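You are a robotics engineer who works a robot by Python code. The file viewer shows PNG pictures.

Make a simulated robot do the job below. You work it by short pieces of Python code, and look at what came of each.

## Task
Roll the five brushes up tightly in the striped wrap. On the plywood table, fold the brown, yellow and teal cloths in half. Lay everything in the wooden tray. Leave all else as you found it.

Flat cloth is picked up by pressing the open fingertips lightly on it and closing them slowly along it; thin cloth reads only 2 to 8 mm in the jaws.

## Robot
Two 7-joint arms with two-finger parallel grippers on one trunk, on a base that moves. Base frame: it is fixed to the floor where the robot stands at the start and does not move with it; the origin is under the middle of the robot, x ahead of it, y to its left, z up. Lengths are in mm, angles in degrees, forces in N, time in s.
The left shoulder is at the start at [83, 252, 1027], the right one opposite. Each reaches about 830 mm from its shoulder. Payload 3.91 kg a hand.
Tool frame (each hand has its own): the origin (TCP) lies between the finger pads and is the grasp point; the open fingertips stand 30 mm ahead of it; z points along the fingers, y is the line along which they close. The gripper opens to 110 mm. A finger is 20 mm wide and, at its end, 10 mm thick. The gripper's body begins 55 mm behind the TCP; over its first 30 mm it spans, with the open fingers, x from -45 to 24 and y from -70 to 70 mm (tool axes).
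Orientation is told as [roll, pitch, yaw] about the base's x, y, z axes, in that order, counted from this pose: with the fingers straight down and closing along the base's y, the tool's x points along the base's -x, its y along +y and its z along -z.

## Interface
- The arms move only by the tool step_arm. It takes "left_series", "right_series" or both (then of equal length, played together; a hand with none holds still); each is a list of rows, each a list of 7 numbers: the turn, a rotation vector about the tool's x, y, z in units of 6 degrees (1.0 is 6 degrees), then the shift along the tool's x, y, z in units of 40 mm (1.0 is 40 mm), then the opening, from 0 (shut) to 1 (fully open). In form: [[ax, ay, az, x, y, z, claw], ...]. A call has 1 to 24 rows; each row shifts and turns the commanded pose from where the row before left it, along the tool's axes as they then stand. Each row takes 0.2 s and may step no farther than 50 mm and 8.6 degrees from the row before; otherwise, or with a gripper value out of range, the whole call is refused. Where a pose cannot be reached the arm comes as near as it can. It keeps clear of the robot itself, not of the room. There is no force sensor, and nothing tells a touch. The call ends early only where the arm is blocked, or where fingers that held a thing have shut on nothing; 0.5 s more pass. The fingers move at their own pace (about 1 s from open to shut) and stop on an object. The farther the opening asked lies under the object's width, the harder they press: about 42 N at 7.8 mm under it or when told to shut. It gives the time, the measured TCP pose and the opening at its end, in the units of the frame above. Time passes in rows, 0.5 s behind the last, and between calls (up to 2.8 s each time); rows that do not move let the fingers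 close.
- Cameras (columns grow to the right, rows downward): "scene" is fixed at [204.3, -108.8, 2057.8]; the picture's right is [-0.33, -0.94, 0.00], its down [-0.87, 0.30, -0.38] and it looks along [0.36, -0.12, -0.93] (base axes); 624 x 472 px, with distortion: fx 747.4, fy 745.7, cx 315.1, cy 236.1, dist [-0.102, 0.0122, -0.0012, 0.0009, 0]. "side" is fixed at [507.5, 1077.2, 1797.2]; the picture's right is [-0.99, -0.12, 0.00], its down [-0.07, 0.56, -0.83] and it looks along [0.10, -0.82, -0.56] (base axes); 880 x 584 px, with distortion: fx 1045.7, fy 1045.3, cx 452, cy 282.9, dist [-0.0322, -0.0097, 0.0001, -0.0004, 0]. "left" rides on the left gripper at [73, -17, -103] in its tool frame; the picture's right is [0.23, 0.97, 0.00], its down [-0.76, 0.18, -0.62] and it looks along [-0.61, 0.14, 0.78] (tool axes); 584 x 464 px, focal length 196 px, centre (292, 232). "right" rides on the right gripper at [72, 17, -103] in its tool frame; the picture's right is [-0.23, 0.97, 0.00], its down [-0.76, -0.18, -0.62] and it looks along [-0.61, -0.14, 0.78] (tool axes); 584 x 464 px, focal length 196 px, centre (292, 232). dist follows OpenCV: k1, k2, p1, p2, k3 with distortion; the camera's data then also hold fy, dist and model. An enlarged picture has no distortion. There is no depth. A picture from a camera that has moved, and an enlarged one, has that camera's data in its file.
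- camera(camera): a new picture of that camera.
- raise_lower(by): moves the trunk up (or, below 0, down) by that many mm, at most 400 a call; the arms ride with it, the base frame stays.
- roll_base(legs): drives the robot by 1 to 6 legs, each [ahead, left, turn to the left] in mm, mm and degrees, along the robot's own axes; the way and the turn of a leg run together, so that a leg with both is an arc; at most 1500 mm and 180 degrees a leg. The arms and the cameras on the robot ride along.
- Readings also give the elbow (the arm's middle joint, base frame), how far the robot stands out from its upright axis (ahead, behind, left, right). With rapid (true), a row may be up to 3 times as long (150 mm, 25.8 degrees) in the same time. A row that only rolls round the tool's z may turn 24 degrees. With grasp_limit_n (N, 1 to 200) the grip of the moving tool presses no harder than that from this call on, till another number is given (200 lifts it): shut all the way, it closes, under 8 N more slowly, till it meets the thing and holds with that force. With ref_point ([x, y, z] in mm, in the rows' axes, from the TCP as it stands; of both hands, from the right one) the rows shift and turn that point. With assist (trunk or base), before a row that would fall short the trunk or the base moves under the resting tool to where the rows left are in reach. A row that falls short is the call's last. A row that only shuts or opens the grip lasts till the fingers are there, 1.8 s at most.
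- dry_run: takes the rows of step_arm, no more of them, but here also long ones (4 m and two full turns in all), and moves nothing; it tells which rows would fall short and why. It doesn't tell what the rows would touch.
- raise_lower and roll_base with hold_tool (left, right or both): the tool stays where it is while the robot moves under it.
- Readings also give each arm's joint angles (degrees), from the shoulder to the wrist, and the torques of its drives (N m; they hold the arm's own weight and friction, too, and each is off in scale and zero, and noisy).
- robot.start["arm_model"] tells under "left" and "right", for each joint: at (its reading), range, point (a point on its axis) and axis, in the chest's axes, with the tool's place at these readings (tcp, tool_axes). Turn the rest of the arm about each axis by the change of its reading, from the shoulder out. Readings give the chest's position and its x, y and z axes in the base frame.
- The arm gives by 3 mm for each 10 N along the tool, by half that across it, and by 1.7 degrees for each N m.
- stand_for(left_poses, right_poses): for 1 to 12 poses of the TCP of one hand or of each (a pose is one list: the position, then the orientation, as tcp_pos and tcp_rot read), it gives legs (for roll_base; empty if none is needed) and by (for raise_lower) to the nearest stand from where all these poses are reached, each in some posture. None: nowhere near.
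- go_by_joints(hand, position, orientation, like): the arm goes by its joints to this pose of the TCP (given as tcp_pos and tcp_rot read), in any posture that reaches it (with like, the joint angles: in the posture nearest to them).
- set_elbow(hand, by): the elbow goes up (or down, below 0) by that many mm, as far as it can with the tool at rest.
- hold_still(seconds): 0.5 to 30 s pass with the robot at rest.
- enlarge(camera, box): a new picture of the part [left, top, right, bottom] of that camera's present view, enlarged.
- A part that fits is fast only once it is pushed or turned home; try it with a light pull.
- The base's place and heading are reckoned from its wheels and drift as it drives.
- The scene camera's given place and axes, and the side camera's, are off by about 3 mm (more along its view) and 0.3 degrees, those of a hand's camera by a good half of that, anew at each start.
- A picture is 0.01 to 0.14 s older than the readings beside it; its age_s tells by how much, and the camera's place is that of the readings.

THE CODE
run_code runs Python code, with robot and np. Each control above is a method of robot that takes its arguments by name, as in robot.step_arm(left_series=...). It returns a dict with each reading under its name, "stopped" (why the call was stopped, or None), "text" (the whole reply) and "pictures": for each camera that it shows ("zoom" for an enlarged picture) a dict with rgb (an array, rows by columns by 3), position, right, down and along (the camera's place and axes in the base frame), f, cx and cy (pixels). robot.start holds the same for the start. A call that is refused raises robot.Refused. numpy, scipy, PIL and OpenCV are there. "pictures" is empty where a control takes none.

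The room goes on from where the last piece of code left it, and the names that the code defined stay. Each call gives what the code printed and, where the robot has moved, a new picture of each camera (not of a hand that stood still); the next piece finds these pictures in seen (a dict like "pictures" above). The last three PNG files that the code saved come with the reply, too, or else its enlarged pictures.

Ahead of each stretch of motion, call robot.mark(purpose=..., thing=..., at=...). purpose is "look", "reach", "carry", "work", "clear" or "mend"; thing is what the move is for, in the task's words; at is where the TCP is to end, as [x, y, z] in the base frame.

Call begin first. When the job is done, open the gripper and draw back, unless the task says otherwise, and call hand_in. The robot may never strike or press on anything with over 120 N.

Request:
begin()

```text
The code runs in /workdir/runs/start0.
clock: 0.0
left_tcp_pos: [441.0, 192.8, 1023.3]
left_tcp_rot: [0.0, 0.1, 0.5]
left_grip_width: 109.9
left_joint angles: [151.5, 44.7, -89.8, 112.0, -64.4, 100.4, -109.8]
left_joint torques: [14.54, -0.09, 6.45, -3.88, -0.06, 0.06, 0.27]
left_elbow: [312.0, 465.0, 1145.1]
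right_tcp_pos: [285.8, -442.2, 998.2]
right_tcp_rot: [-0.2, -0.4, -0.3]
right_grip_width: 109.9
right_joint angles: [86.0, 112.2, -26.7, 131.2, -62.0, 100.2, -150.4]
right_joint torques: [2.29, 8.25, 6.97, -2.94, 0.0, 0.03, -0.04]
right_elbow: [9.9, -565.0, 1117.8]
trunk travel left (down, up): [-288.0, 227.0]
robot x, y, heading: [2.1, 3.1, -0.0]
stands out: [490.0, 320.0, 530.0, 640.0]
chest position: [66.1, 0.1, 1038.4]
chest axes: [[0.8265, 0.0, -0.5629], [0.0, 1.0, 0.0], [0.5629, 0.0, 0.8265]]
at 0 s; pictures: scene, right, left, side
```

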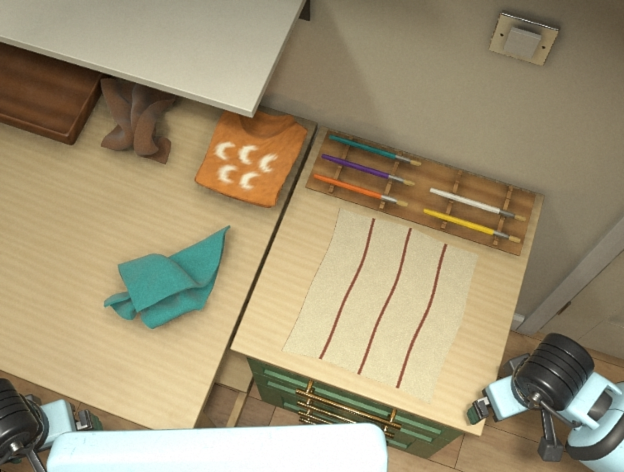

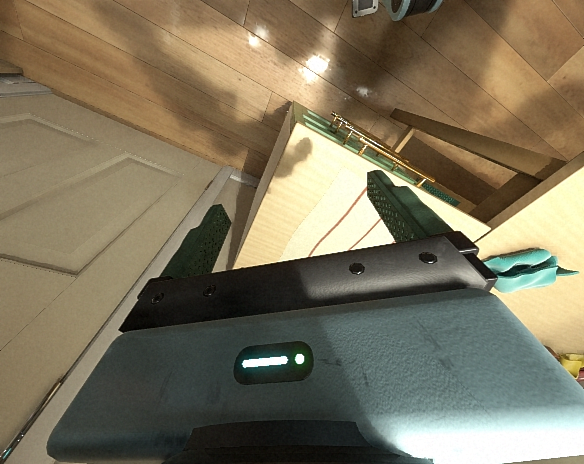

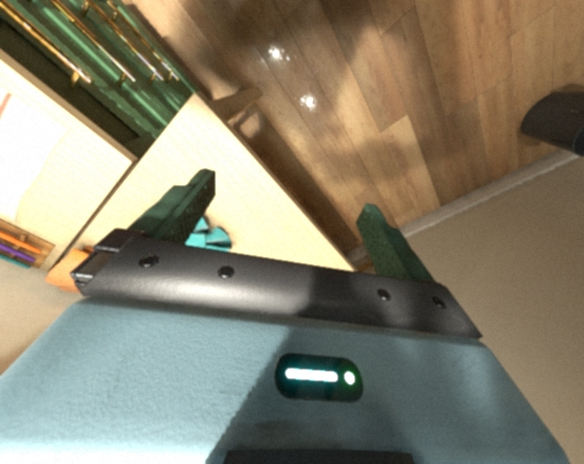

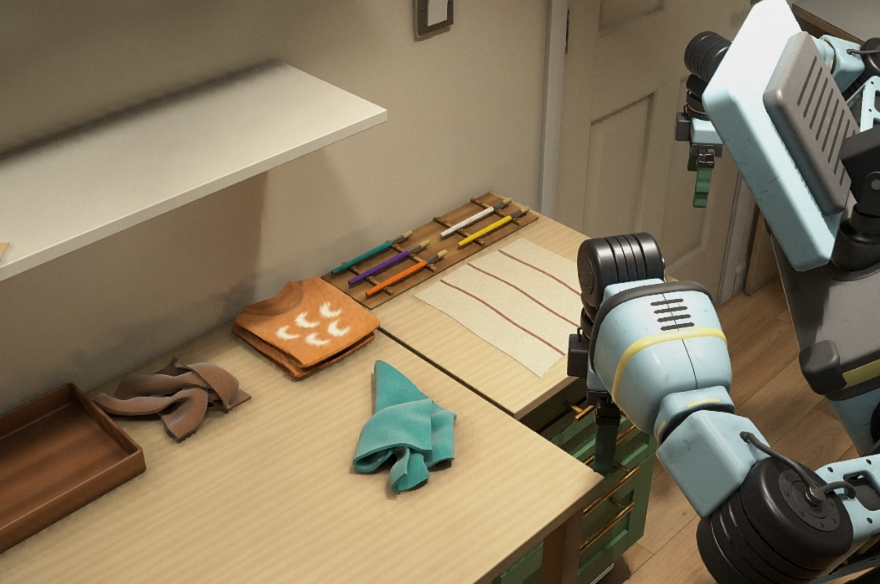

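```python
import json
print(robot.start.keys())
for k,v in robot.start['pictures'].items():
    print(k,{a:(b if a!='rgb' else b.shape) for a,b in v.items()})
print(json.dumps(robot.start['arm_model'],default=str))
print(robot.start['text'])
r=robot.enlarge(camera='scene',box=[270,110,560,430])
print({a:(b if a!='rgb' else b.shape) for a,b in r['pictures']['zoom'].items()})
r=robot.enlarge(camera='scene',box=[0,40,320,340])
r=robot.enlarge(camera='right',box=[464,220,584,420])
```

```text
dict_keys(['stopped', 'text', 'clock', 'left_tcp_pos', 'left_tcp_rot', 'left_grip_width', 'left_joint angles', 'left_joint torques', 'left_elbow', 'right_tcp_pos', 'right_tcp_rot', 'right_grip_width', 'right_joint angles', 'right_joint torques', 'right_elbow', 'trunk travel left (down, up)', 'robot x, y, heading', 'stands out', 'chest position', 'chest axes', 'pictures', 'arm_model'])
scene {'position': array([ 204.3, -108.8, 2057.8]), 'right': array([-0.3282, -0.9446,  0.    ]), 'down': array([-0.8742,  0.3037, -0.379 ]), 'along': array([ 0.358 , -0.1244, -0.9254]), 'f': 747.4, 'cx': 315.1, 'cy': 236.1, 'fy': 745.7, 'dist': array([-0.102 ,  0.0122, -0.0012,  0.0009,  0.    ]), 'model': 'radial', 'age_s': 0.104, 'rgb': (472, 624, 3)}
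right {'position': array([ 213.9, -425.7, 1100.4]), 'right': array([ 0.2331,  0.9724, -0.0024]), 'down': array([ 0.7552, -0.1795,  0.6304]), 'along': array([ 0.6126, -0.1488, -0.7762]), 'f': 196.2, 'cx': 292.0, 'cy': 232.0, 'age_s': 0.031, 'rgb': (464, 584, 3)}
left {'position': array([ 369.1,  175.5, 1125.9]), 'right': array([-2.355e-01,  9.719e-01,  2.000e-04]), 'down': array([0.7603, 0.1841, 0.6229]), 'along': array([ 0.6053,  0.1469, -0.7823]), 'f': 196.2, 'cx': 292.0, 'cy': 232.0, 'age_s': 0.034, 'rgb': (464, 584, 3)}
side {'position': array([ 507.5, 1077.2, 1797.2]), 'right': array([-0.9933, -0.1152,  0.    ]), 'down': array([-0.065 ,  0.5606, -0.8256]), 'along': array([ 0.0951, -0.8201, -0.5643]), 'f': 1045.7, 'cx': 452.0, 'cy': 282.9, 'fy': 1045.3, 'dist': array([-0.0322, -0.0097,  0.0001, -0.0004,  0.    ]), 'model': 'radial', 'age_s': 0.071, 'rgb': (584, 880, 3)}
{"left": {"at": [151.52, 44.65, -89.83, 111.99, -64.4, 100.37, -109.8], "range": [[-66.0, 170.0], [-23.0, 147.0], [-147.0, 147.0], [2.0, 144.0], [-164.0, 164.0], [-115.0, 115.0], [-172.0, 172.0]], "point": [[20.0, 182.0, 0.0], [20.0, 252.0, 0.0], [53.9, 322.2, 62.4], [142.9, 464.5, 226.7], [173.9, 385.4, 284.4], [211.8, 192.6, 355.5], [242.6, 192.6, 309.9]], "axis": [[0.0, -1.0, 0.0], [-0.879, 0.0, 0.4769], [-0.3392, -0.7028, -0.6253], [0.88, -0.0021, -0.475], [-0.1813, 0.9228, -0.3399], [0.7762, 0.3465, 0.5267], [-0.5613, -0.0005, 0.8276]], "slides": [false, false, false, false, false, false, false], "tcp": [318.4, 192.7, 198.2], "tool_axes": [[-0.8276, -0.0083, -0.5613], [-0.0072, 1.0, -0.0043], [0.5613, 0.0005, -0.8276]]}, "right": {"at": [86.04, 112.16, -26.65, 131.16, -61.96, 100.22, -150.37], "range": [[-66.0, 170.0], [-23.0, 147.0], [-147.0, 147.0], [2.0, 144.0], [-164.0, 164.0], [-115.0, 115.0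], [-172.0, 172.0]], "point": [[20.0, -182.0, 0.0], [20.0, -252.0, 0.0], [-17.6, -344.5, 2.6], [-90.9, -565.3, 34.6], [-30.4, -542.2, 114.4], [96.2, -441.5, 246.5], [127.5, -441.7, 201.3]], "axis": [[0.0, -1.0, 0.0], [-0.0691, 0.0, -0.9976], [-0.3763, -0.9261, 0.0261], [-0.7947, 0.3371, 0.5047], [0.6062, 0.4821, 0.6325], [-0.4001, 0.8722, -0.2813], [0.5688, -0.0043, -0.8225]], "slides": [false, false, false, false, false, false, false], "tcp": [204.3, -442.3, 90.2], "tool_axes": [[-0.8224, 0.0061, -0.5688], [0.0075, 1.0, -0.0001], [0.5688, -0.0043, -0.8225]]}}
clock: 0.0
left_tcp_pos: [441.0, 192.8, 1023.3]
left_tcp_rot: [0.0, 0.1, 0.5]
left_grip_width: 109.9
left_joint angles: [151.5, 44.7, -89.8, 112.0, -64.4, 100.4, -109.8]
left_joint torques: [14.54, -0.09, 6.45, -3.88, -0.06, 0.06, 0.27]
left_elbow: [312.0, 465.0, 1145.1]
right_tcp_pos: [285.8, -442.2, 998.2]
right_tcp_rot: [-0.2, -0.4, -0.3]
right_grip_width: 109.9
right_joint angles: [86.0, 112.2, -26.7, 131.2, -62.0, 100.2, -150.4]
right_joint torques: [2.29, 8.25, 6.97, -2.94, 0.0, 0.03, -0.04]
right_elbow: [9.9, -565.0, 1117.8]
trunk travel left (down, up): [-288.0, 227.0]
robot x, y, heading: [2.1, 3.1, -0.0]
stands out: [490.0, 320.0, 530.0, 640.0]
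chest position: [66.1, 0.1, 1038.4]
chest axes: [[0.8265, 0.0, -0.5629], [0.0, 1.0, 0.0], [0.5629, 0.0, 0.8265]]
{'position': array([ 204.3, -108.8, 2057.8]), 'right': array([-0.3282, -0.9446,  0.    ]), 'down': array([-0.8742,  0.3037, -0.379 ]), 'along': array([ 0.358 , -0.1244, -0.9254]), 'f': 1080.2, 'cx': 164.7, 'cy': 184.8, 'age_s': 0.104, 'rgb': (471, 624, 3)}
at 0 s; pictures: 002_zoom.png, 003_zoom.png, 004_zoom.png
```

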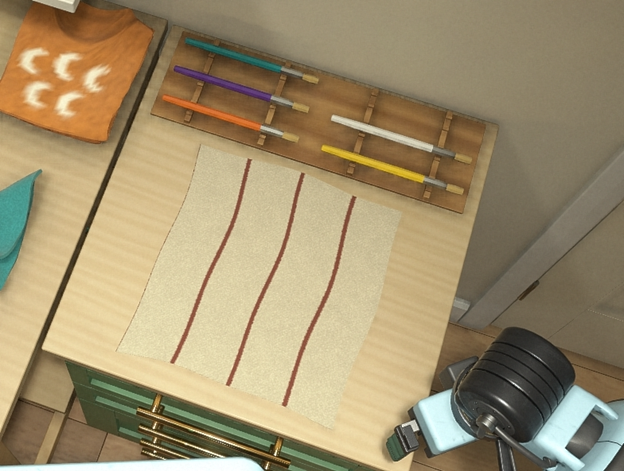

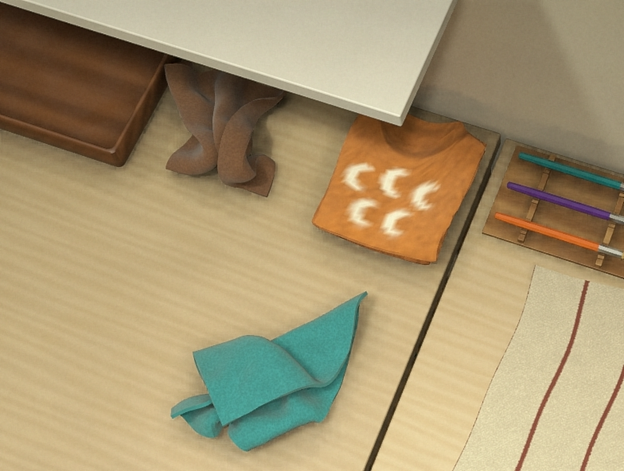

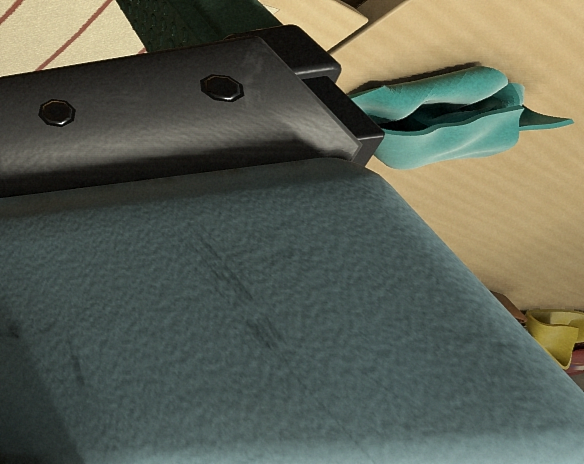

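```python
import cv2, numpy as np
from PIL import Image
from scipy.spatial.transform import Rotation as Rot
np.set_printoptions(precision=1,suppress=True,linewidth=150)
def ray(p,u,v):
    x=(u-p['cx'])/p['f']; y=(v-p['cy'])/p.get('fy',p['f'])
    if 'dist' in p and p['dist'] is not None:
        K=np.array([[p['f'],0,p['cx']],[0,p.get('fy',p['f']),p['cy']],[0,0,1.]])
        x,y=cv2.undistortPoints(np.array([[[u,v]]],float),K,np.array(p['dist'],float))[0,0]
    d=np.array(p['along'])+x*np.array(p['right'])+y*np.array(p['down'])
    return np.array(p['position'],float),d/np.linalg.norm(d)
def onz(p,u,v,z):
    o,d=ray(p,u,v); return o+d*(z-o[2])/d[2]
def proj(p,X):
    X=np.atleast_2d(np.array(X,float))-np.array(p['position'])
    c=np.stack([X@np.array(p['right']),X@np.array(p['down']),X@np.array(p['along'])],1)
    K=np.array([[p['f'],0,p['cx']],[0,p.get('fy',p['f']),p['cy']],[0,0,1.]])
    d=np.array(p['dist'],float) if 'dist' in p else np.zeros(5)
    return cv2.projectPoints(c,np.zeros(3),np.zeros(3),K,d)[0][:,0]
def tri(*obs):
    A=np.zeros((3,3));b=np.zeros(3);rs=[]
    for p,u,v in obs:
        o,d=ray(p,u,v);M=np.eye(3)-np.outer(d,d);A+=M;b+=M@o;rs.append((o,M))
    X=np.linalg.solve(A,b)
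    return X,[round(float(np.linalg.norm(M@(X-o))),1) for o,M in rs]
def zoom(cam,box):
    return robot.enlarge(camera=cam,box=list(map(int,box)))['pictures']['zoom']
S0=robot.start['pictures']
zA=zoom('side',[300,170,600,390])
zB=zoom('side',[0,330,300,570])
zC=zoom('side',[320,340,640,520])
print({a:(b if a!='rgb' else b.shape) for a,b in zA.items()})
```

```text
{'position': array([ 507.5, 1077.2, 1797.2]), 'right': array([-1. , -0.1,  0. ]), 'down': array([-0.1,  0.6, -0.8]), 'along': array([ 0.1, -0.8, -0.6]), 'f': 2754.1, 'cx': 445.1, 'cy': 297.8, 'age_s': 0.071, 'rgb': (580, 880, 3)}
at 0 s; pictures: 005_zoom.png, 006_zoom.png, 007_zoom.png
```

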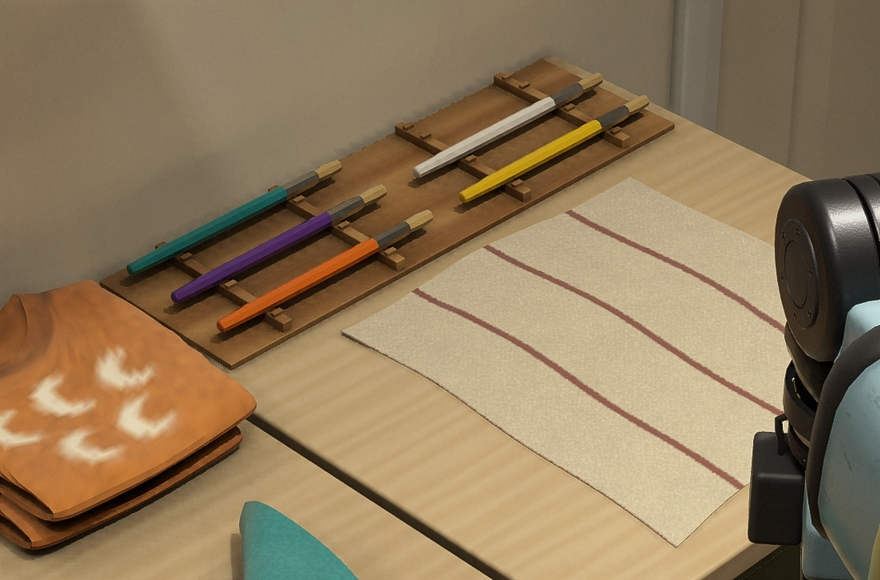

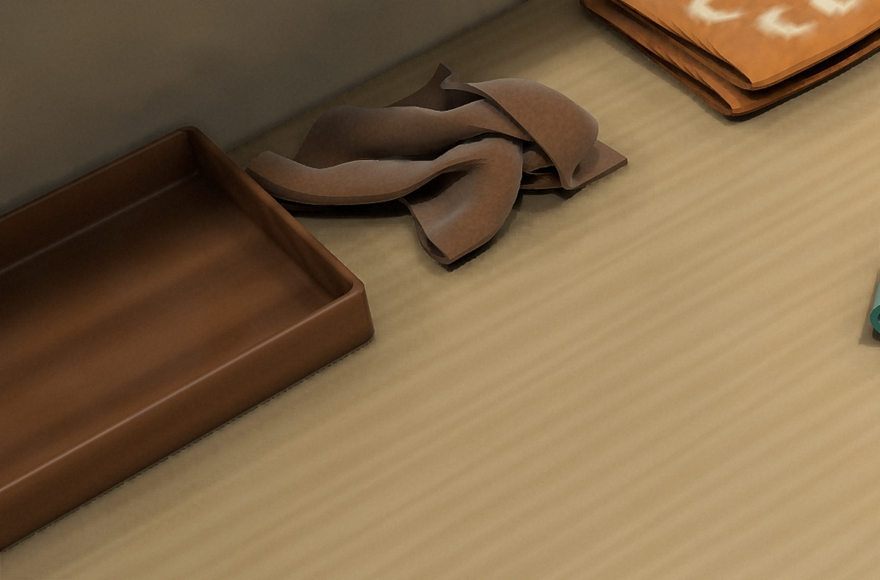

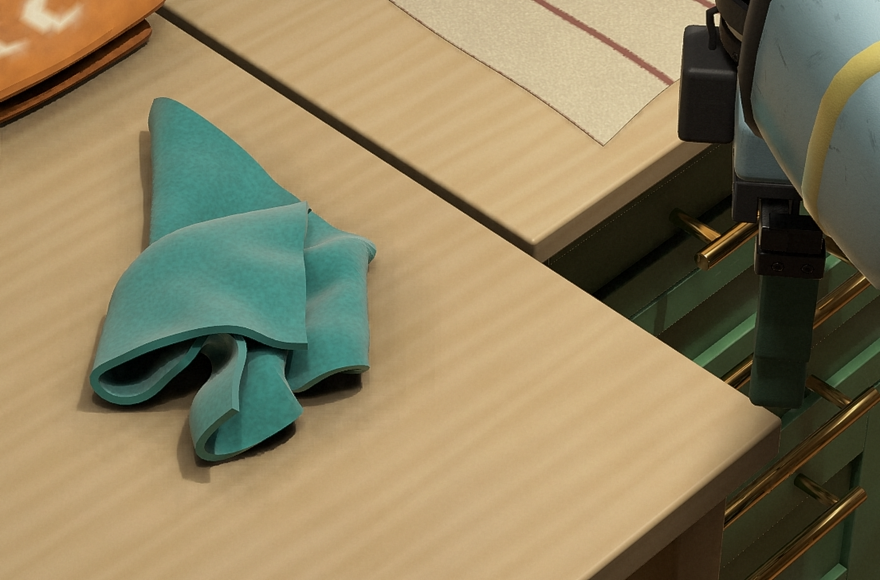

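```python
zD=zoom('scene',[295,120,435,225])
zE=zoom('scene',[410,150,550,265])
zF=zoom('scene',[220,300,400,440])
```

```text
at 0 s; pictures: 008_zoom.png, 009_zoom.png, 010_zoom.png
```

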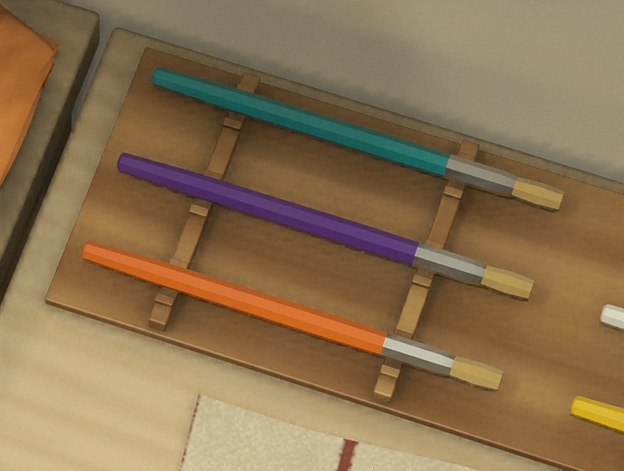

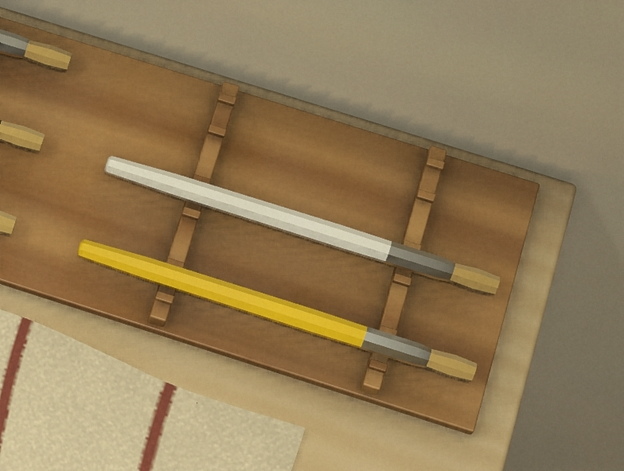

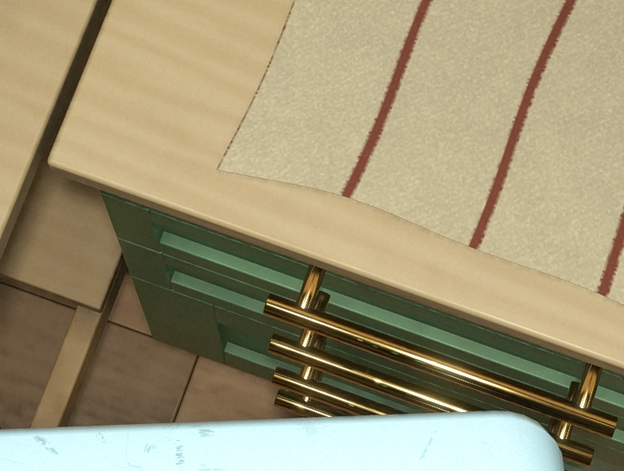

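```python
print('wrap far-left', tri((zA,342,333),(zD,199,395)))
print('wrap far-right', tri((zA,630,178),(zE,305,428)))
print('wrap near-left', tri((zA,676,547),(zF,218,168)), tri((zC,603,145),(zF,218,168)))
print('stripe1 far', tri((zA,416,290),(zD,349,440)))
print('stripe2 far', tri((zA,487,247),(zE,26,319)))
print('stripe3 far', tri((zA,569,211),(zE,170,385)))
print('stripe1 near', tri((zA,741,488),(zF,347,196)))
print('cab corner', tri((zC,535,245),(zF,50,160)))
print('board fl', tri((zA,233,364),(zD,47,299)))
print('board fr', tri((zA,674,123),(zE,473,430)))
B={}
for n,a,b,c,d,z in [('teal',(129,269),(340,165),(154,75),(561,198),zD),('purple',(174,297),(385,190),(120,161),(532,290),zD),('orange',(220,326),(431,215),(85,250),(500,380),zD),('white',(416,173),(601,78),(107,164),(498,285),zE),('yellow',(462,198),(647,101),(81,248),(475,370),zE)]:
    p=tri((zA,*a),(z,*c));q=tri((zA,*b),(z,*d));B[n]=(p[0],q[0]);print(n,p,q,np.linalg.norm(p[0]-q[0]))
sc=S0['scene'];sd=S0['side']
print('table corner',tri((sc,196,428),(sd,603,476)))
print('tray corner',tri((sc,70,135),(sd,141,449)),tri((sc,101,75),(sd,73,382)))
print('shelf corner',tri((sc,254,112),(sd,386,111)))
print('shirt',tri((sc,194,181),(sd,297,373)),tri((sc,274,205),(sd,380,322)))
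print('teal tip',tri((sc,229,226),(sd,378,361)))
print('brown corner',tri((sc,166,164),(sd,252,397)))
```

```text
wrap far-left (array([ 736.4, -342.1,  787.2]), [2.0, 2.0])
wrap far-right (array([ 565.2, -550.8,  786.9]), [2.1, 2.1])
wrap near-left (array([ 514.8, -154.8,  785.8]), [2.2, 2.2]) (array([ 514.8, -154.8,  785.8]), [2.3, 2.3])
stripe1 far (array([ 695.6, -393.9,  788.7]), [1.8, 1.8])
stripe2 far (array([ 655.1, -451.8,  787.6]), [1.7, 1.7])
stripe3 far (array([ 603.8, -501.1,  788.5]), [2.1, 2.1])
stripe1 near (array([ 478.9, -213.7,  785.8]), [2.5, 2.5])
cab corner (array([547.7, -72.7, 782. ]), [1.3, 1.3])
board fl (array([ 798.3, -295.8,  790.7]), [2.2, 2.2])
board fr (array([ 538.1, -619.5,  792.5]), [2.2, 2.2])
teal (array([ 879.2, -372.3,  804.5]), [2.9, 2.9]) (array([ 763.7, -515. ,  805.7]), [1.2, 1.2]) 183.59455527948535
purple (array([ 844.2, -344.5,  804.4]), [2.7, 2.7]) (array([ 728.3, -487.4,  804.9]), [1.7, 1.7]) 184.00125002729024
orange (array([ 809.2, -316.5,  804. ]), [2.7, 2.7]) (array([ 693.7, -459. ,  805.5]), [1.6, 1.6]) 183.44034890050074
white (array([ 709.6, -511.6,  804.5]), [2.4, 2.4]) (array([ 593.8, -654.3,  806.2]), [1.4, 1.4]) 183.81763595505174
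yellow (array([ 674.7, -484.4,  803.8]), [2.6, 2.6]) (array([ 559.4, -627.1,  805.3]), [1.0, 1.0]) 183.46210252147657
table corner (array([427.6,  26.8, 772.2]), [7.1, 7.1])
tray corner (array([1039.8,  100.9,  819.8]), [2.7, 2.7]) (array([1156.4,   12.1,  841.5]), [17.1, 17.1])
shelf corner (array([ 744.1, -207.8, 1187.1]), [3.2, 3.2])
shirt (array([873.8, -99.9, 803.9]), [3.7, 3.7]) (array([ 770.4, -225.4,  815.9]), [2.6, 2.6])
teal tip (array([ 758.8, -135.5,  810.4]), [1.7, 1.7])
brown corner (array([934.4, -58.2, 787.2]), [2.3, 2.3])
at 0 s; pictures: none, as the robot has not moved
```

```python
d=np.mean([B[n][0]-B[n][1] for n in B],0);ang=np.degrees(np.arctan2(d[1],d[0]))-90;print(ang)
TH=-39.0
U=np.array([np.cos(np.radians(TH)),np.sin(np.radians(TH)),0]);V=np.array([-U[1],U[0],0]);Z=np.array([0,0,1.])
def T(X):
    X=np.array(X,float);return np.stack([X@U,X@V,X[...,2]],-1)
def W(u,v,z): return u*U+v*V+z*Z
def ortho(p,u0,u1,v0,v1,z,s=1.0,grid=50,name=None):
    # picture: up = +u, left = +v
    H=int((u1-u0)*s);Wd=int((v1-v0)*s)
    uu=u1-(np.arange(H)+.5)/s;vv=v1-(np.arange(Wd)+.5)/s
    P=uu[:,None,None]*U+vv[None,:,None]*V+z*Z
    X=P-np.array(p['position']);zc=X@np.array(p['along']);x=X@np.array(p['right'])/zc;y=X@np.array(p['down'])/zc
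    if 'dist' in p:
        k1,k2,p1,p2,k3=p['dist'];r2=x*x+y*y;k=1+k1*r2+k2*r2*r2
        x,y=x*k+2*p1*x*y+p2*(r2+2*x*x),y*k+p1*(r2+2*y*y)+2*p2*x*y
    mx=(x*p['f']+p['cx']).astype(np.float32);my=(y*p.get('fy',p['f'])+p['cy']).astype(np.float32)
    mx[zc<=1]=-10
    im=cv2.remap(np.ascontiguousarray(p['rgb']),mx,my,cv2.INTER_CUBIC)
    if grid:
        ov=im.copy()
        for u in range(int(np.ceil(u0/grid))*grid,int(u1)+1,grid):
            r=int((u1-u)*s);cv2.line(ov,(0,r),(Wd,r),(0,0,255),1)
        for v in range(int(np.ceil(v0/grid))*grid,int(v1)+1,grid):
            c=int((v1-v)*s);cv2.line(ov,(c,0),(c,H),(0,0,255),1)
        im=cv2.addWeighted(im,.78,ov,.22,0)
        for u in range(int(np.ceil(u0/grid))*grid,int(u1)+1,grid):
            cv2.putText(im,str(u),(2,int((u1-u)*s)-2),0,.36,(255,255,255),1,cv2.LINE_AA)
        for v in range(int(np.ceil(v0/grid))*grid,int(v1)+1,grid):
            cv2.putText(im,str(v),(int((v1-v)*s)+2,10),0,.36,(255,255,255),1,cv2.LINE_AA)
    if name: Image.fromarray(im).save(name)
    return im
ortho(sc,200,1050,-250,1200,786,0.85,name='o1.png');ortho(sd,200,1050,-250,1200,786,0.85,name='o2.png')
for n in B: print(n,T(B[n][0]),T(B[n][1]))
print(T([744.1,-207.8,1187.1]),T([1039.8,100.9,819.8]))
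print(T(sc['position']),T(sd['position']))
ortho(S0['right'],100,1100,-300,1800,786,0.6,grid=100,name='o3.png');
```

```text
-39.020350351951635
teal [917.6 264.  804.5] [917.6  80.4 805.7]
purple [872.9 263.6 804.4] [872.8  79.6 804.9]
orange [828.1 263.3 804. ] [828.   79.8 805.5]
white [873.4  49.  804.5] [ 873.2 -134.8  806.2]
yellow [829.3  48.1 803.8] [ 829.4 -135.3  805.3]
[ 709.   306.8 1187.1] [744.6 732.8 819.8]
[ 227.2   44.  2057.8] [-283.5 1156.5 1797.2]
at 0 s; pictures: o1.png, o2.png, o3.png
```

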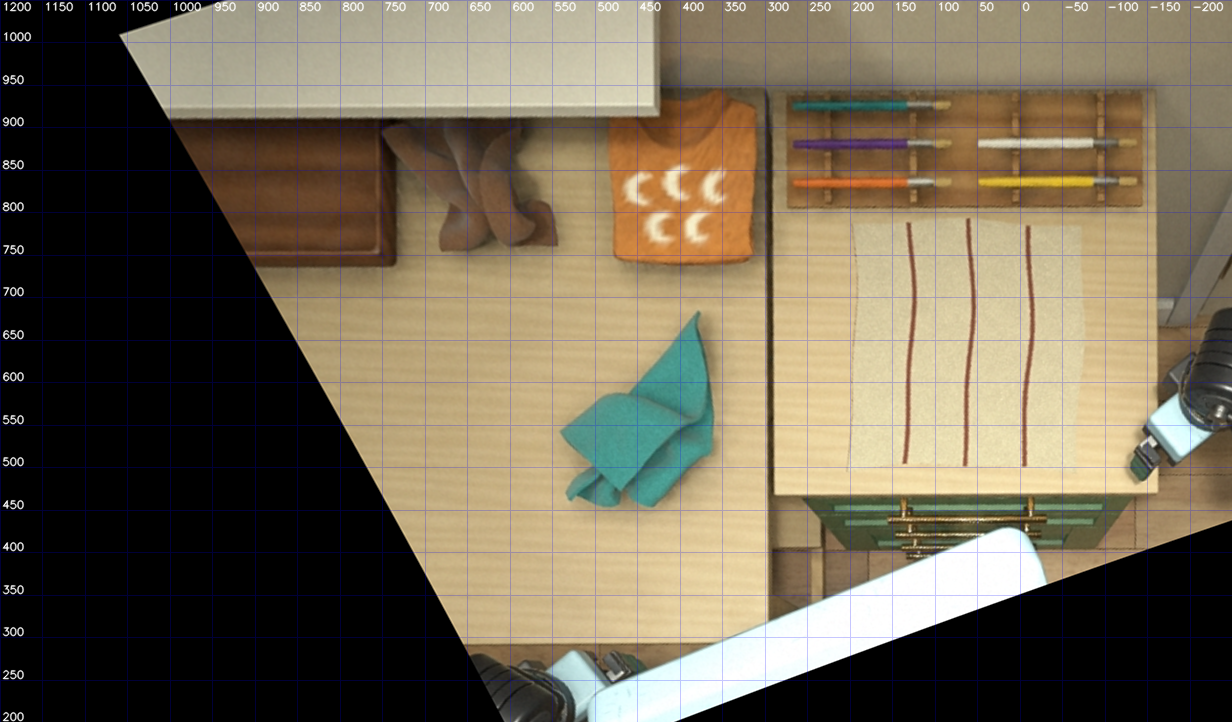

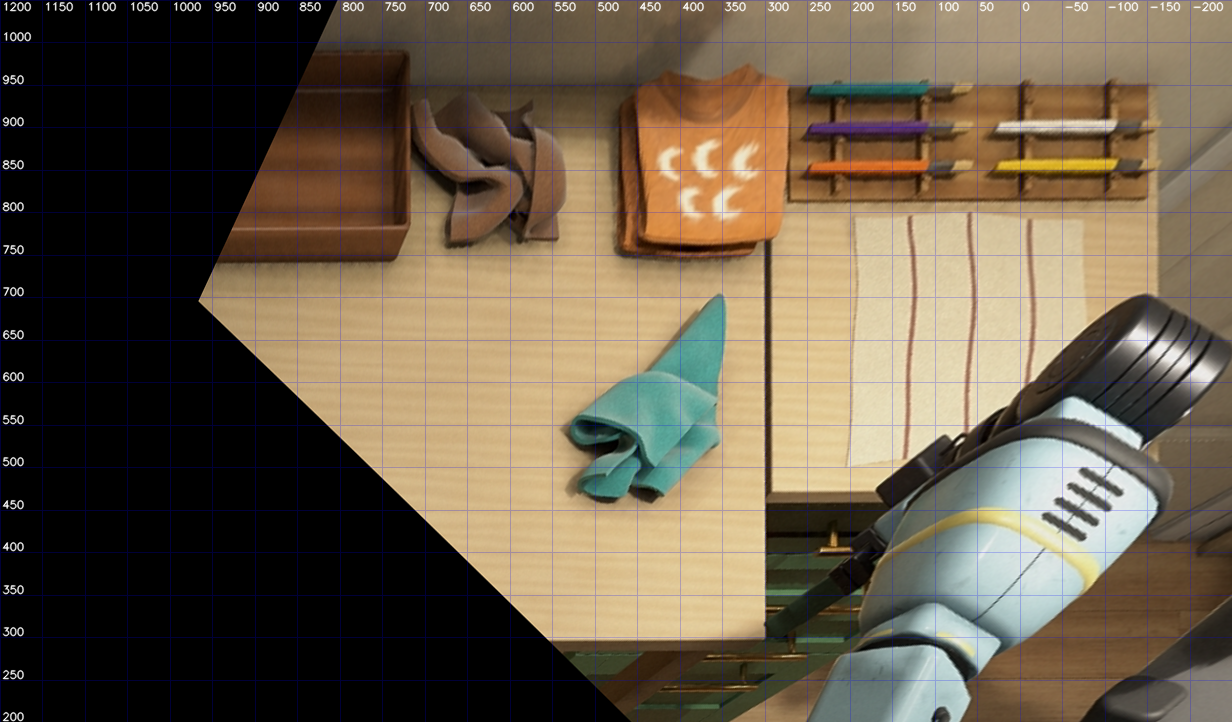

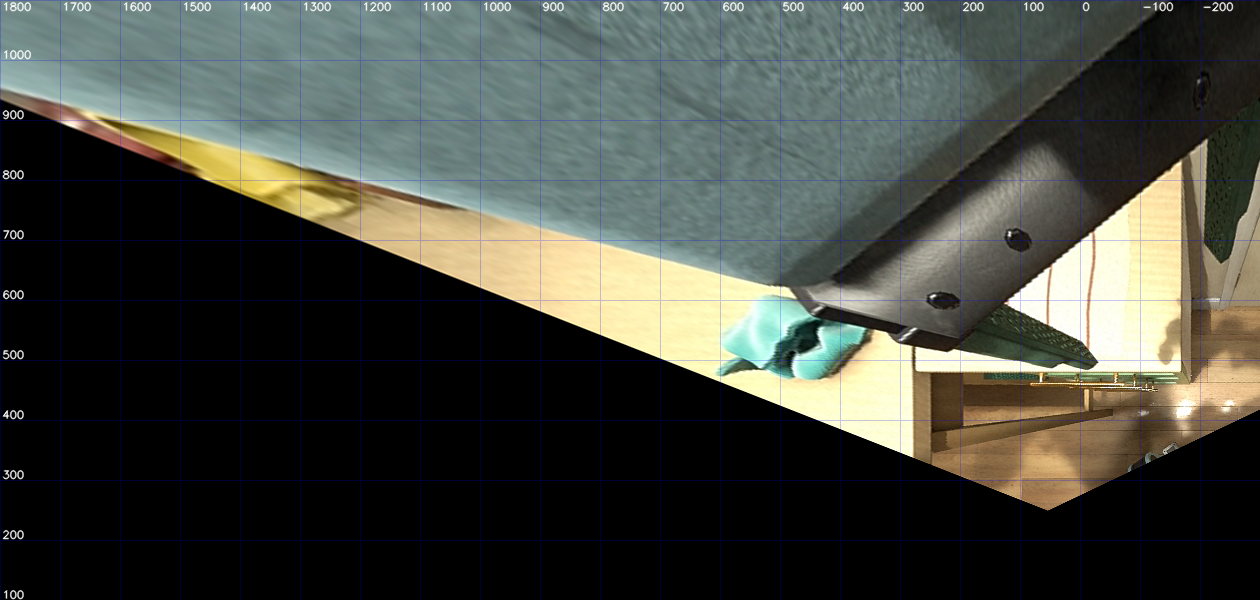

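```python
R0=np.diag([-1.,1,-1])
def rpy2R(r): return Rot.from_euler('xyz',r,degrees=True).as_matrix()@R0
def R2rpy(R): return Rot.from_matrix(R@R0.T).as_euler('xyz',degrees=True)
def rot(ax,deg): return Rot.from_rotvec(np.array(ax,float)/np.linalg.norm(ax)*np.radians(deg)).as_matrix()
def ori(yaw=0,pitch=0,side=0):
    # yaw in table frame (0: closing along v, camera toward robot); pitch>0: wrist leans toward the robot (-u); side>0: wrist leans to +v
    return rot(V,-pitch)@rot(U,-side)@rot(Z,TH+yaw)@R0
def pose(p,R): return [float(x) for x in list(p)+list(R2rpy(R))]
print(rpy2R(robot.start['right_tcp_rot']).round(3).tolist())
print(T(-ori(0,30,0)[:,2]),T(-ori(0,0,30)[:,2]),T(ori(90)[:,0]),T(ori(-90)[:,0]))
for yl,yr in [(-90,90),(90,-90)]:
  for pit in (0,25):
    r=robot.stand_for(left_poses=[pose(W(917,172,822),ori(yl,pit)),pose(W(750,130,815),ori(yl,0))],right_poses=[pose(W(873,-43,822),ori(yr,pit)),pose(W(750,-10,815),ori(yr,0))])
    print(yl,yr,pit,r['text'])
print('head',tri((sc,384,430),(sd,775,-3)),tri((sc,52,440),(sd,704,100)))
z1=zoom('right',[300,0,500,100]);z2=zoom('side',[640,0,880,300])
```

```text
[[-1.0, 0.005, 0.007], [0.005, 1.0, -0.004], [-0.007, -0.003, -1.0]]
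[-0.5 -0.   0.9] [-0.   0.5  0.9] [-0. -1.  0.] [-0.  1.  0.]
-90 90 0 legs: [[150.0, -225.0, 0.0], [0.0, 0.0, -30.0]]
by: -100.0
-90 90 25 legs: [[150.0, -225.0, 0.0], [0.0, 0.0, -30.0]]
by: -100.0
90 -90 0 legs: [[150.0, -225.0, 0.0], [0.0, 0.0, -30.0]]
by: -100.0
90 -90 25 legs: [[150.0, -225.0, 0.0], [0.0, 0.0, -30.0]]
by: -100.0
head (array([ 265.4, -196.2, 1373.2]), [4.6, 4.6]) (array([ 364.7,   93.9, 1360.5]), [3.9, 3.9])
at 0 s; pictures: scene, side, 015_zoom.png, 016_zoom.png
```

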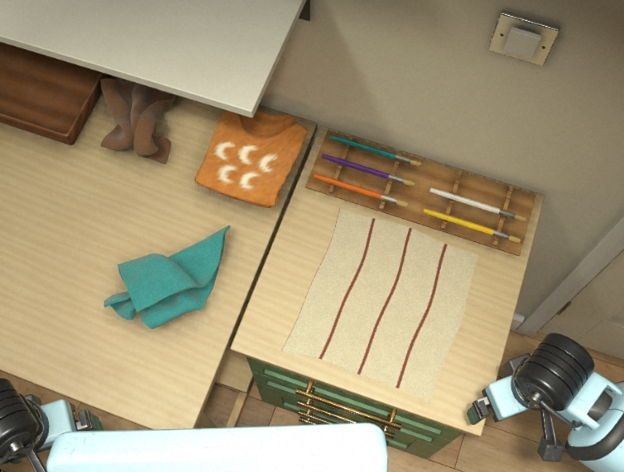

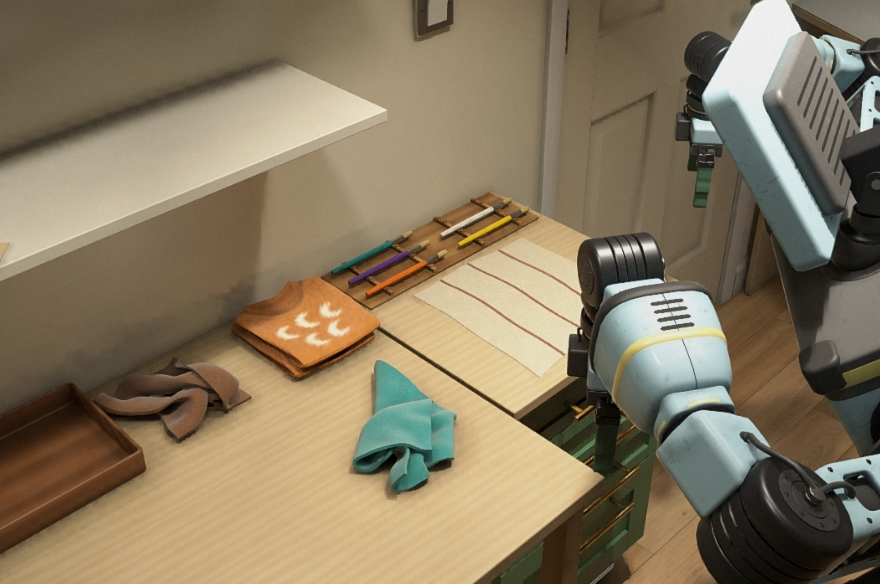

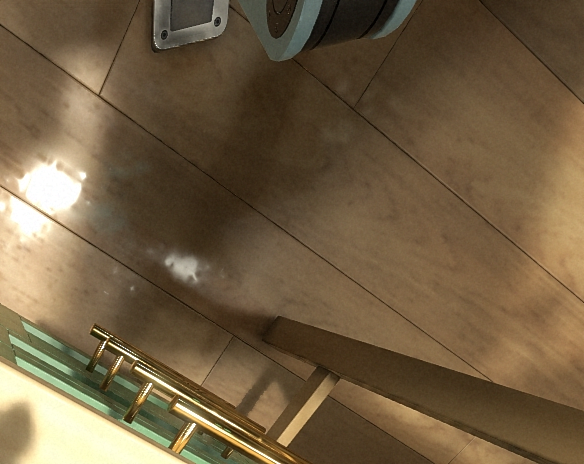

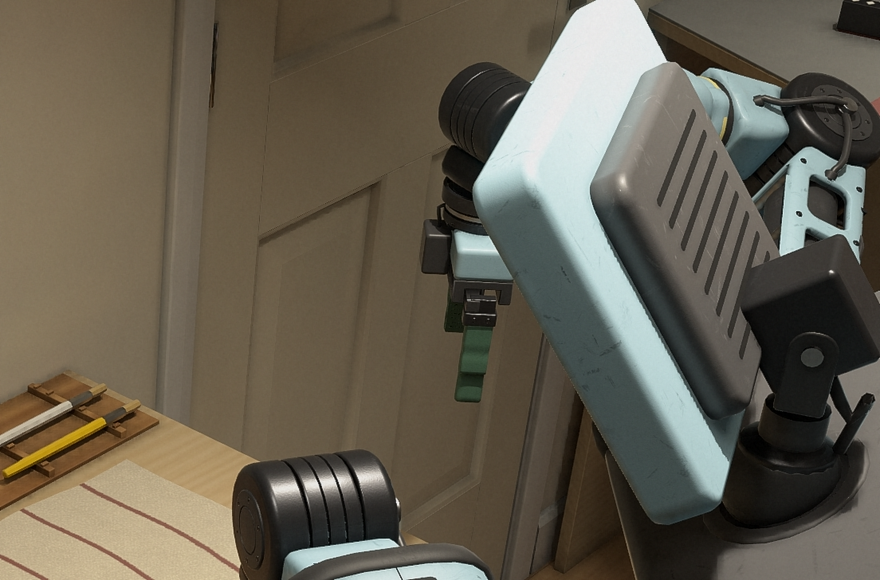

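```python
AM=robot.start['arm_model']
def fk(hand,q,full=False):
    m=AM[hand];R=np.eye(3);t=np.zeros(3);pts=[];axs=[]
    for i in range(7):
        a=np.array(m['axis'][i],float);a/=np.linalg.norm(a);p=np.array(m['point'][i])
        pts.append(R@p+t);axs.append(R@a)
        Ri=Rot.from_rotvec(a*np.radians(q[i]-m['at'][i])).as_matrix()
        t=R@(p-Ri@p)+t;R=R@Ri
    P=R@np.array(m['tcp'])+t;Rt=R@np.array(m['tool_axes']).T
    return (P,Rt,pts,axs) if full else (P,Rt)
def chest(x,y,h,cp=np.array([64.,0,1038.4]),bow=34.26):
    Rz=rot(Z,h);return np.array([x,y,0])+Rz@cp,Rz@rot([0,1,0],bow)
def ik(hand,ch,P,R,q0,it=60,center=0.02):
    cp,cR=ch;Pd=cR.T@(P-cp);Rd=cR.T@R;q=np.array(q0,float);rg=np.array(AM[hand]['range']);mid=rg.mean(1);half=(rg[:,1]-rg[:,0])/2
    for k in range(it):
        p,r,pts,axs=fk(hand,q,True)
        e=np.r_[(Pd-p)/200,Rot.from_matrix(Rd@r.T).as_rotvec()]
        J=np.array([np.r_[np.cross(a,p-c)/200,a] for a,c in zip(axs,pts)]).T
        w=np.ones(7)
        for rep in range(2):
            Jw=J*w;Jp=(Jw.T@np.linalg.inv(Jw@Jw.T+1e-3*np.eye(6)))*w[:,None]
            g=-((q-mid)/half)**5*center*10*(k<it-10)
            dq=Jp@e+(np.eye(7)-Jp@J)@(g*w)
            dq=np.degrees(dq);dq*=min(1,15/max(1e-6,abs(dq).max()))
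            bad=((q+dq<rg[:,0]+2)&(dq<0))|((q+dq>rg[:,1]-2)&(dq>0))
            if not bad.any():break
            w[bad]=0.02
        q=np.clip(q+dq,rg[:,0]+2,rg[:,1]-2)
    p,r,pts,axs=fk(hand,q,True)
    return q,np.linalg.norm(Pd-p),np.degrees(np.linalg.norm(Rot.from_matrix(Rd@r.T).as_rotvec())),cp+cR@pts[3]
st=robot.start
ch0=(np.array(st['chest position']),np.array(st['chest axes']).T)
p,r=fk('left',st['left_joint angles']);print(ch0[0]+ch0[1]@p,R2rpy(ch0[1]@r))
for z in (750,900): print('other table',T(onz(sd,817,3,z)),T(onz(sd,880,45,z)))
print('knee',T(onz(z1,280,58,400)),onz(z1,280,58,400),onz(z1,280,58,600),'plate',onz(z1,157,50,0),onz(z1,157,50,200),'leg',T(onz(z1,265,338,0)))
for (su,sv) in [(200,30),(250,0)]:
  b=W(su,sv,0);ch=chest(b[0],b[1],TH)
  print('stand',su,sv)
  for hand,vv in (('left',135),('right',-10)):
    for yaw in (-90,90):
      q=np.array(st[hand+'_joint angles'])
      q0=q.copy()
      # follow path
      for f in np.linspace(0,1,5): q,_,_,_=ik(hand,ch,W(600+100*f,vv+(1-f)*(150 if hand=='left' else -150),900),ori(yaw*f),q,25)
      out=[]
      for uu,pit in [(750,0),(750,-30),(750,30),(750,70),(600,70),(600,0),(600,-30)]:
        q,e1,e2,el=ik(hand,ch,W(uu,vv,815),ori(yaw,pit),q,40)
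        print(hand,yaw,uu,pit,q.round(0),round(e1),round(e2),T(el).round(0))
```

```text
[ 440.8  193.1 1023. ] [0.  0.1 0.5]
other table [ 1104.6 -1710.1   750. ] [  816.9 -1533.7   750. ]
other table [  905.7 -1299.4   900. ] [  659.3 -1148.3   900. ]
knee [234.8 -11.5 400. ] [ 175.2 -156.7  400. ] [ 186.3 -233.5  600. ] plate [ 108.  -160.2    0. ] [ 127.3 -208.5  200. ] leg [375. 306.   0.]
stand 200 30
left -90 750 0 [ 159.   30. -135.  106.  -89.   58. -170.] 118 37 [ 537.  432. 1181.]
left -90 750 -30 [ 105.   20.  -65.   85.  -86.  113. -170.] 60 34 [589. 369. 934.]
left -90 750 30 [ 150.   21. -129.  113. -113.   55. -170.] 0 0 [ 576.  382. 1147.]
left -90 750 70 [ 147.    8. -145.  123. -162.   83. -124.] 0 0 [ 596.  310. 1133.]
left -90 600 70 [ 145.   -9. -144.  142. -148.  110. -103.] 11 2 [ 594.  210. 1119.]
left -90 600 0 [ 144.   31. -116.  127.  -88.   70. -170.] 17 9 [ 565.  432. 1118.]
left -90 600 -30 [  98.   26.  -65.  110.  -79.  113. -170.] 26 14 [565. 403. 900.]
left 90 750 0 [126.  26. -96.  91. -89.  85. -25.] 0 0 [ 593.  399. 1032.]
left 90 750 -30 [ 126.   13. -104.   60.  -60.  101.  -45.] 0 0 [ 611.  330. 1031.]
left 90 750 30 [ 125.   31. -100.  113. -123.   78.   -3.] 0 0 [ 580.  430. 1027.]
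left 90 750 70 [ 147.    8. -145.  123. -162.   83.   56.] 0 0 [ 596.  309. 1133.]
left 90 600 70 [ 144.   -8. -144.  142. -150.  111.   75.] 11 2 [ 598.  220. 1113.]
left 90 600 0 [129.  33. -99. 124. -91.  82.   1.] 0 0 [ 574.  440. 1046.]
left 90 600 -30 [125.  29. -99. 104. -63.  91. -17.] 0 0 [ 585.  420. 1024.]
right -90 750 0 [126.  16. -96.  84. -88.  84. -22.] 0 0 [ 609. -283. 1034.]
right -90 750 -30 [ 125.    3. -102.   50.  -60.  102.  -43.] 0 0 [ 614. -210. 1024.]
right -90 750 30 [ 127.   20. -102.  106. -121.   78.    2.] 0 0 [ 603. -308. 1039.]
right -90 750 70 [ 136.    8. -130.  116. -161.   90.   42.] 0 0 [ 610. -246. 1076.]
right -90 600 70 [ 143.  -13. -135.  136. -143.  109.   71.] 0 0 [ 589. -126. 1112.]
right -90 600 0 [129.  21. -99. 117. -89.  82.   6.] 0 0 [ 601. -316. 1048.]
right -90 600 -30 [124.  19. -98.  97. -62.  89. -14.] 0 0 [ 605. -302. 1022.]
right 90 750 0 [ 134.   31. -103.   97.  -97.   80. -170.] 117 35 [ 578. -367. 1073.]
right 90 750 -30 [ 105.   11.  -65.   79.  -89.  113. -170.] 58 32 [ 598. -260.  931.]
right 90 750 30 [ 143.   14. -120.  106. -112.   63. -170.] 0 0 [ 596. -279. 1120.]
right 90 750 70 [ 141.    3. -135.  116. -157.   87. -131.] 0 0 [ 606. -219. 1105.]
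right 90 600 70 [ 145.  -15. -135.  136. -141.  108. -107.] 0 0 [ 585. -118. 1119.]
right 90 600 0 [ 126.   24.  -96.  118.  -93.   86. -170.] 21 6 [ 596. -333. 1035.]
right 90 600 -30 [  98.   16.  -66.  103.  -82.  113. -170.] 20 11 [ 580. -286.  894.]
stand 250 0
left -90 750 0 [ 158.   27. -135.  117.  -90.   54. -170.] 27 23 [ 598.  382. 1180.]
left -90 750 -30 [ 103.   26.  -65.   95.  -83.  113. -170.] 50 29 [625. 374. 927.]
left -90 750 30 [ 142.   34. -119.  125. -121.   69. -170.] 0 0 [ 612.  415. 1101.]
left -90 750 70 [ 147.   11. -145.  134. -162.   92. -122.] 4 2 [ 645.  298. 1131.]
left -90 600 70 [ 145.  -21. -145.  142. -133.  113.  -85.] 40 10 [ 624.  117. 1110.]
left -90 600 0 [ 142.   36. -113.  137.  -90.   71. -170.] 3 2 [ 606.  424. 1105.]
left -90 600 -30 [  94.   32.  -63.  120.  -77.  113. -170.] 19 9 [594. 405. 890.]
left 90 750 0 [125.  34. -95. 105. -90.  85. -19.] 0 0 [ 622.  415. 1030.]
left 90 750 -30 [ 127.   25. -102.   80.  -61.   97.  -36.] 0 0 [ 645.  364. 1035.]
left 90 750 30 [ 124.   39.  -99.  125. -126.   82.    1.] 0 0 [ 609.  437. 1021.]
left 90 750 70 [ 147.   11. -145.  134. -162.   92.   58.] 4 2 [ 645.  298. 1131.]
left 90 600 70 [ 145.  -21. -145.  142. -133.  113.   95.] 40 10 [ 624.  117. 1110.]
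left 90 600 0 [128.  40. -99. 136. -92.  83.   7.] 0 0 [ 605.  441. 1042.]
left 90 600 -30 [123.  37. -97. 117. -65.  89. -12.] 0 0 [ 613.  430. 1017.]
right -90 750 0 [-61. 145.  93. 105. -96.  85.  -5.] 115 16 [ 619. -418. 1000.]
right -90 750 -30 [-62. 145.  93.  85. -72.  92. -12.] 157 29 [ 619. -418.  997.]
right -90 750 30 [ -64.  145.   92.  119. -125.   93.   10.] 123 16 [ 618. -418.  986.]
right -90 750 70 [ -64.  145.   79.  130. -162.   89.   13.] 99 14 [ 616. -419.  980.]
right -90 600 70 [ -64.  145.   73.  142. -162.  107.   25.] 164 17 [ 615. -419.  977.]
right -90 600 0 [-64. 145.  96. 128. -96.  94.  22.] 106 21 [ 618. -418.  989.]
right -90 600 -30 [-60. 145.  86. 116. -67.  78.  -3.] 72 14 [ 620. -418. 1005.]
right 90 750 0 [ -57.  145.   87.  111.  -99.   80. -170.] 101 26 [ 620. -418. 1022.]
right 90 750 -30 [ -64.  145.  109.  101.  -82.   95. -170.] 133 40 [ 618. -420.  995.]
right 90 750 30 [ -53.  145.   79.  121. -124.   77. -170.] 100 10 [ 620. -419. 1035.]
right 90 750 70 [ -64.  145.   79.  130. -162.   89. -167.] 99 14 [ 616. -419.  980.]
right 90 600 70 [ -64.  145.   73.  142. -162.  107. -155.] 165 17 [ 615. -419.  977.]
right 90 600 0 [ -46.  145.   76.  129.  -91.   72. -162.] 92 16 [ 617. -419. 1068.]
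right 90 600 -30 [ -64.  145.  107.  118.  -78.   94. -170.] 120 25 [ 618. -419.  994.]
at 0 s; pictures: none, as the robot has not moved
```

```python
w1=zoom('scene',[470,0,590,90]);w2=zoom('side',[370,0,490,80]);w3=zoom('scene',[470,270,624,420])
```

```text
at 0 s; pictures: 018_zoom.png, 019_zoom.png, 020_zoom.png
```

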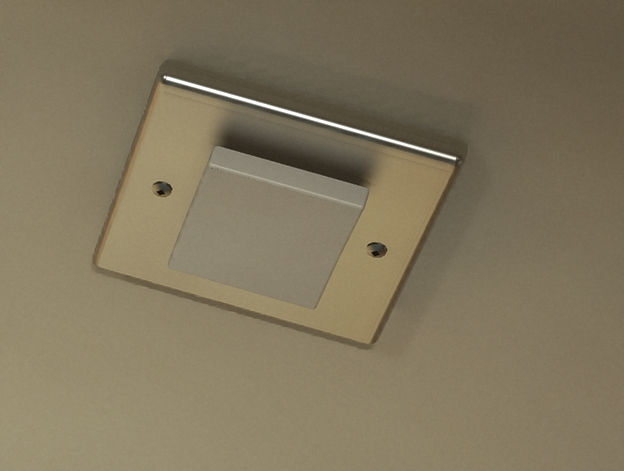

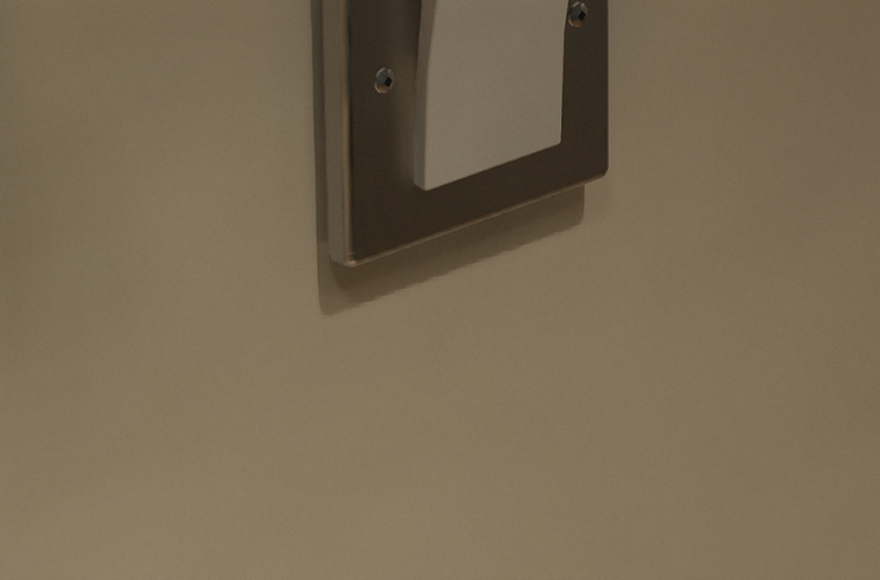

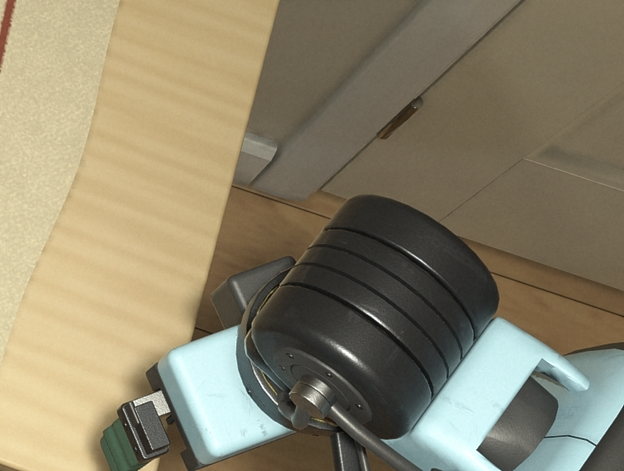

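```python
w4=zoom('side',[230,30,410,150]);w5=zoom('scene',[220,0,380,130]);w6=zoom('side',[620,20,800,220])
```

```text
at 0 s; pictures: 021_zoom.png, 022_zoom.png, 023_zoom.png
```

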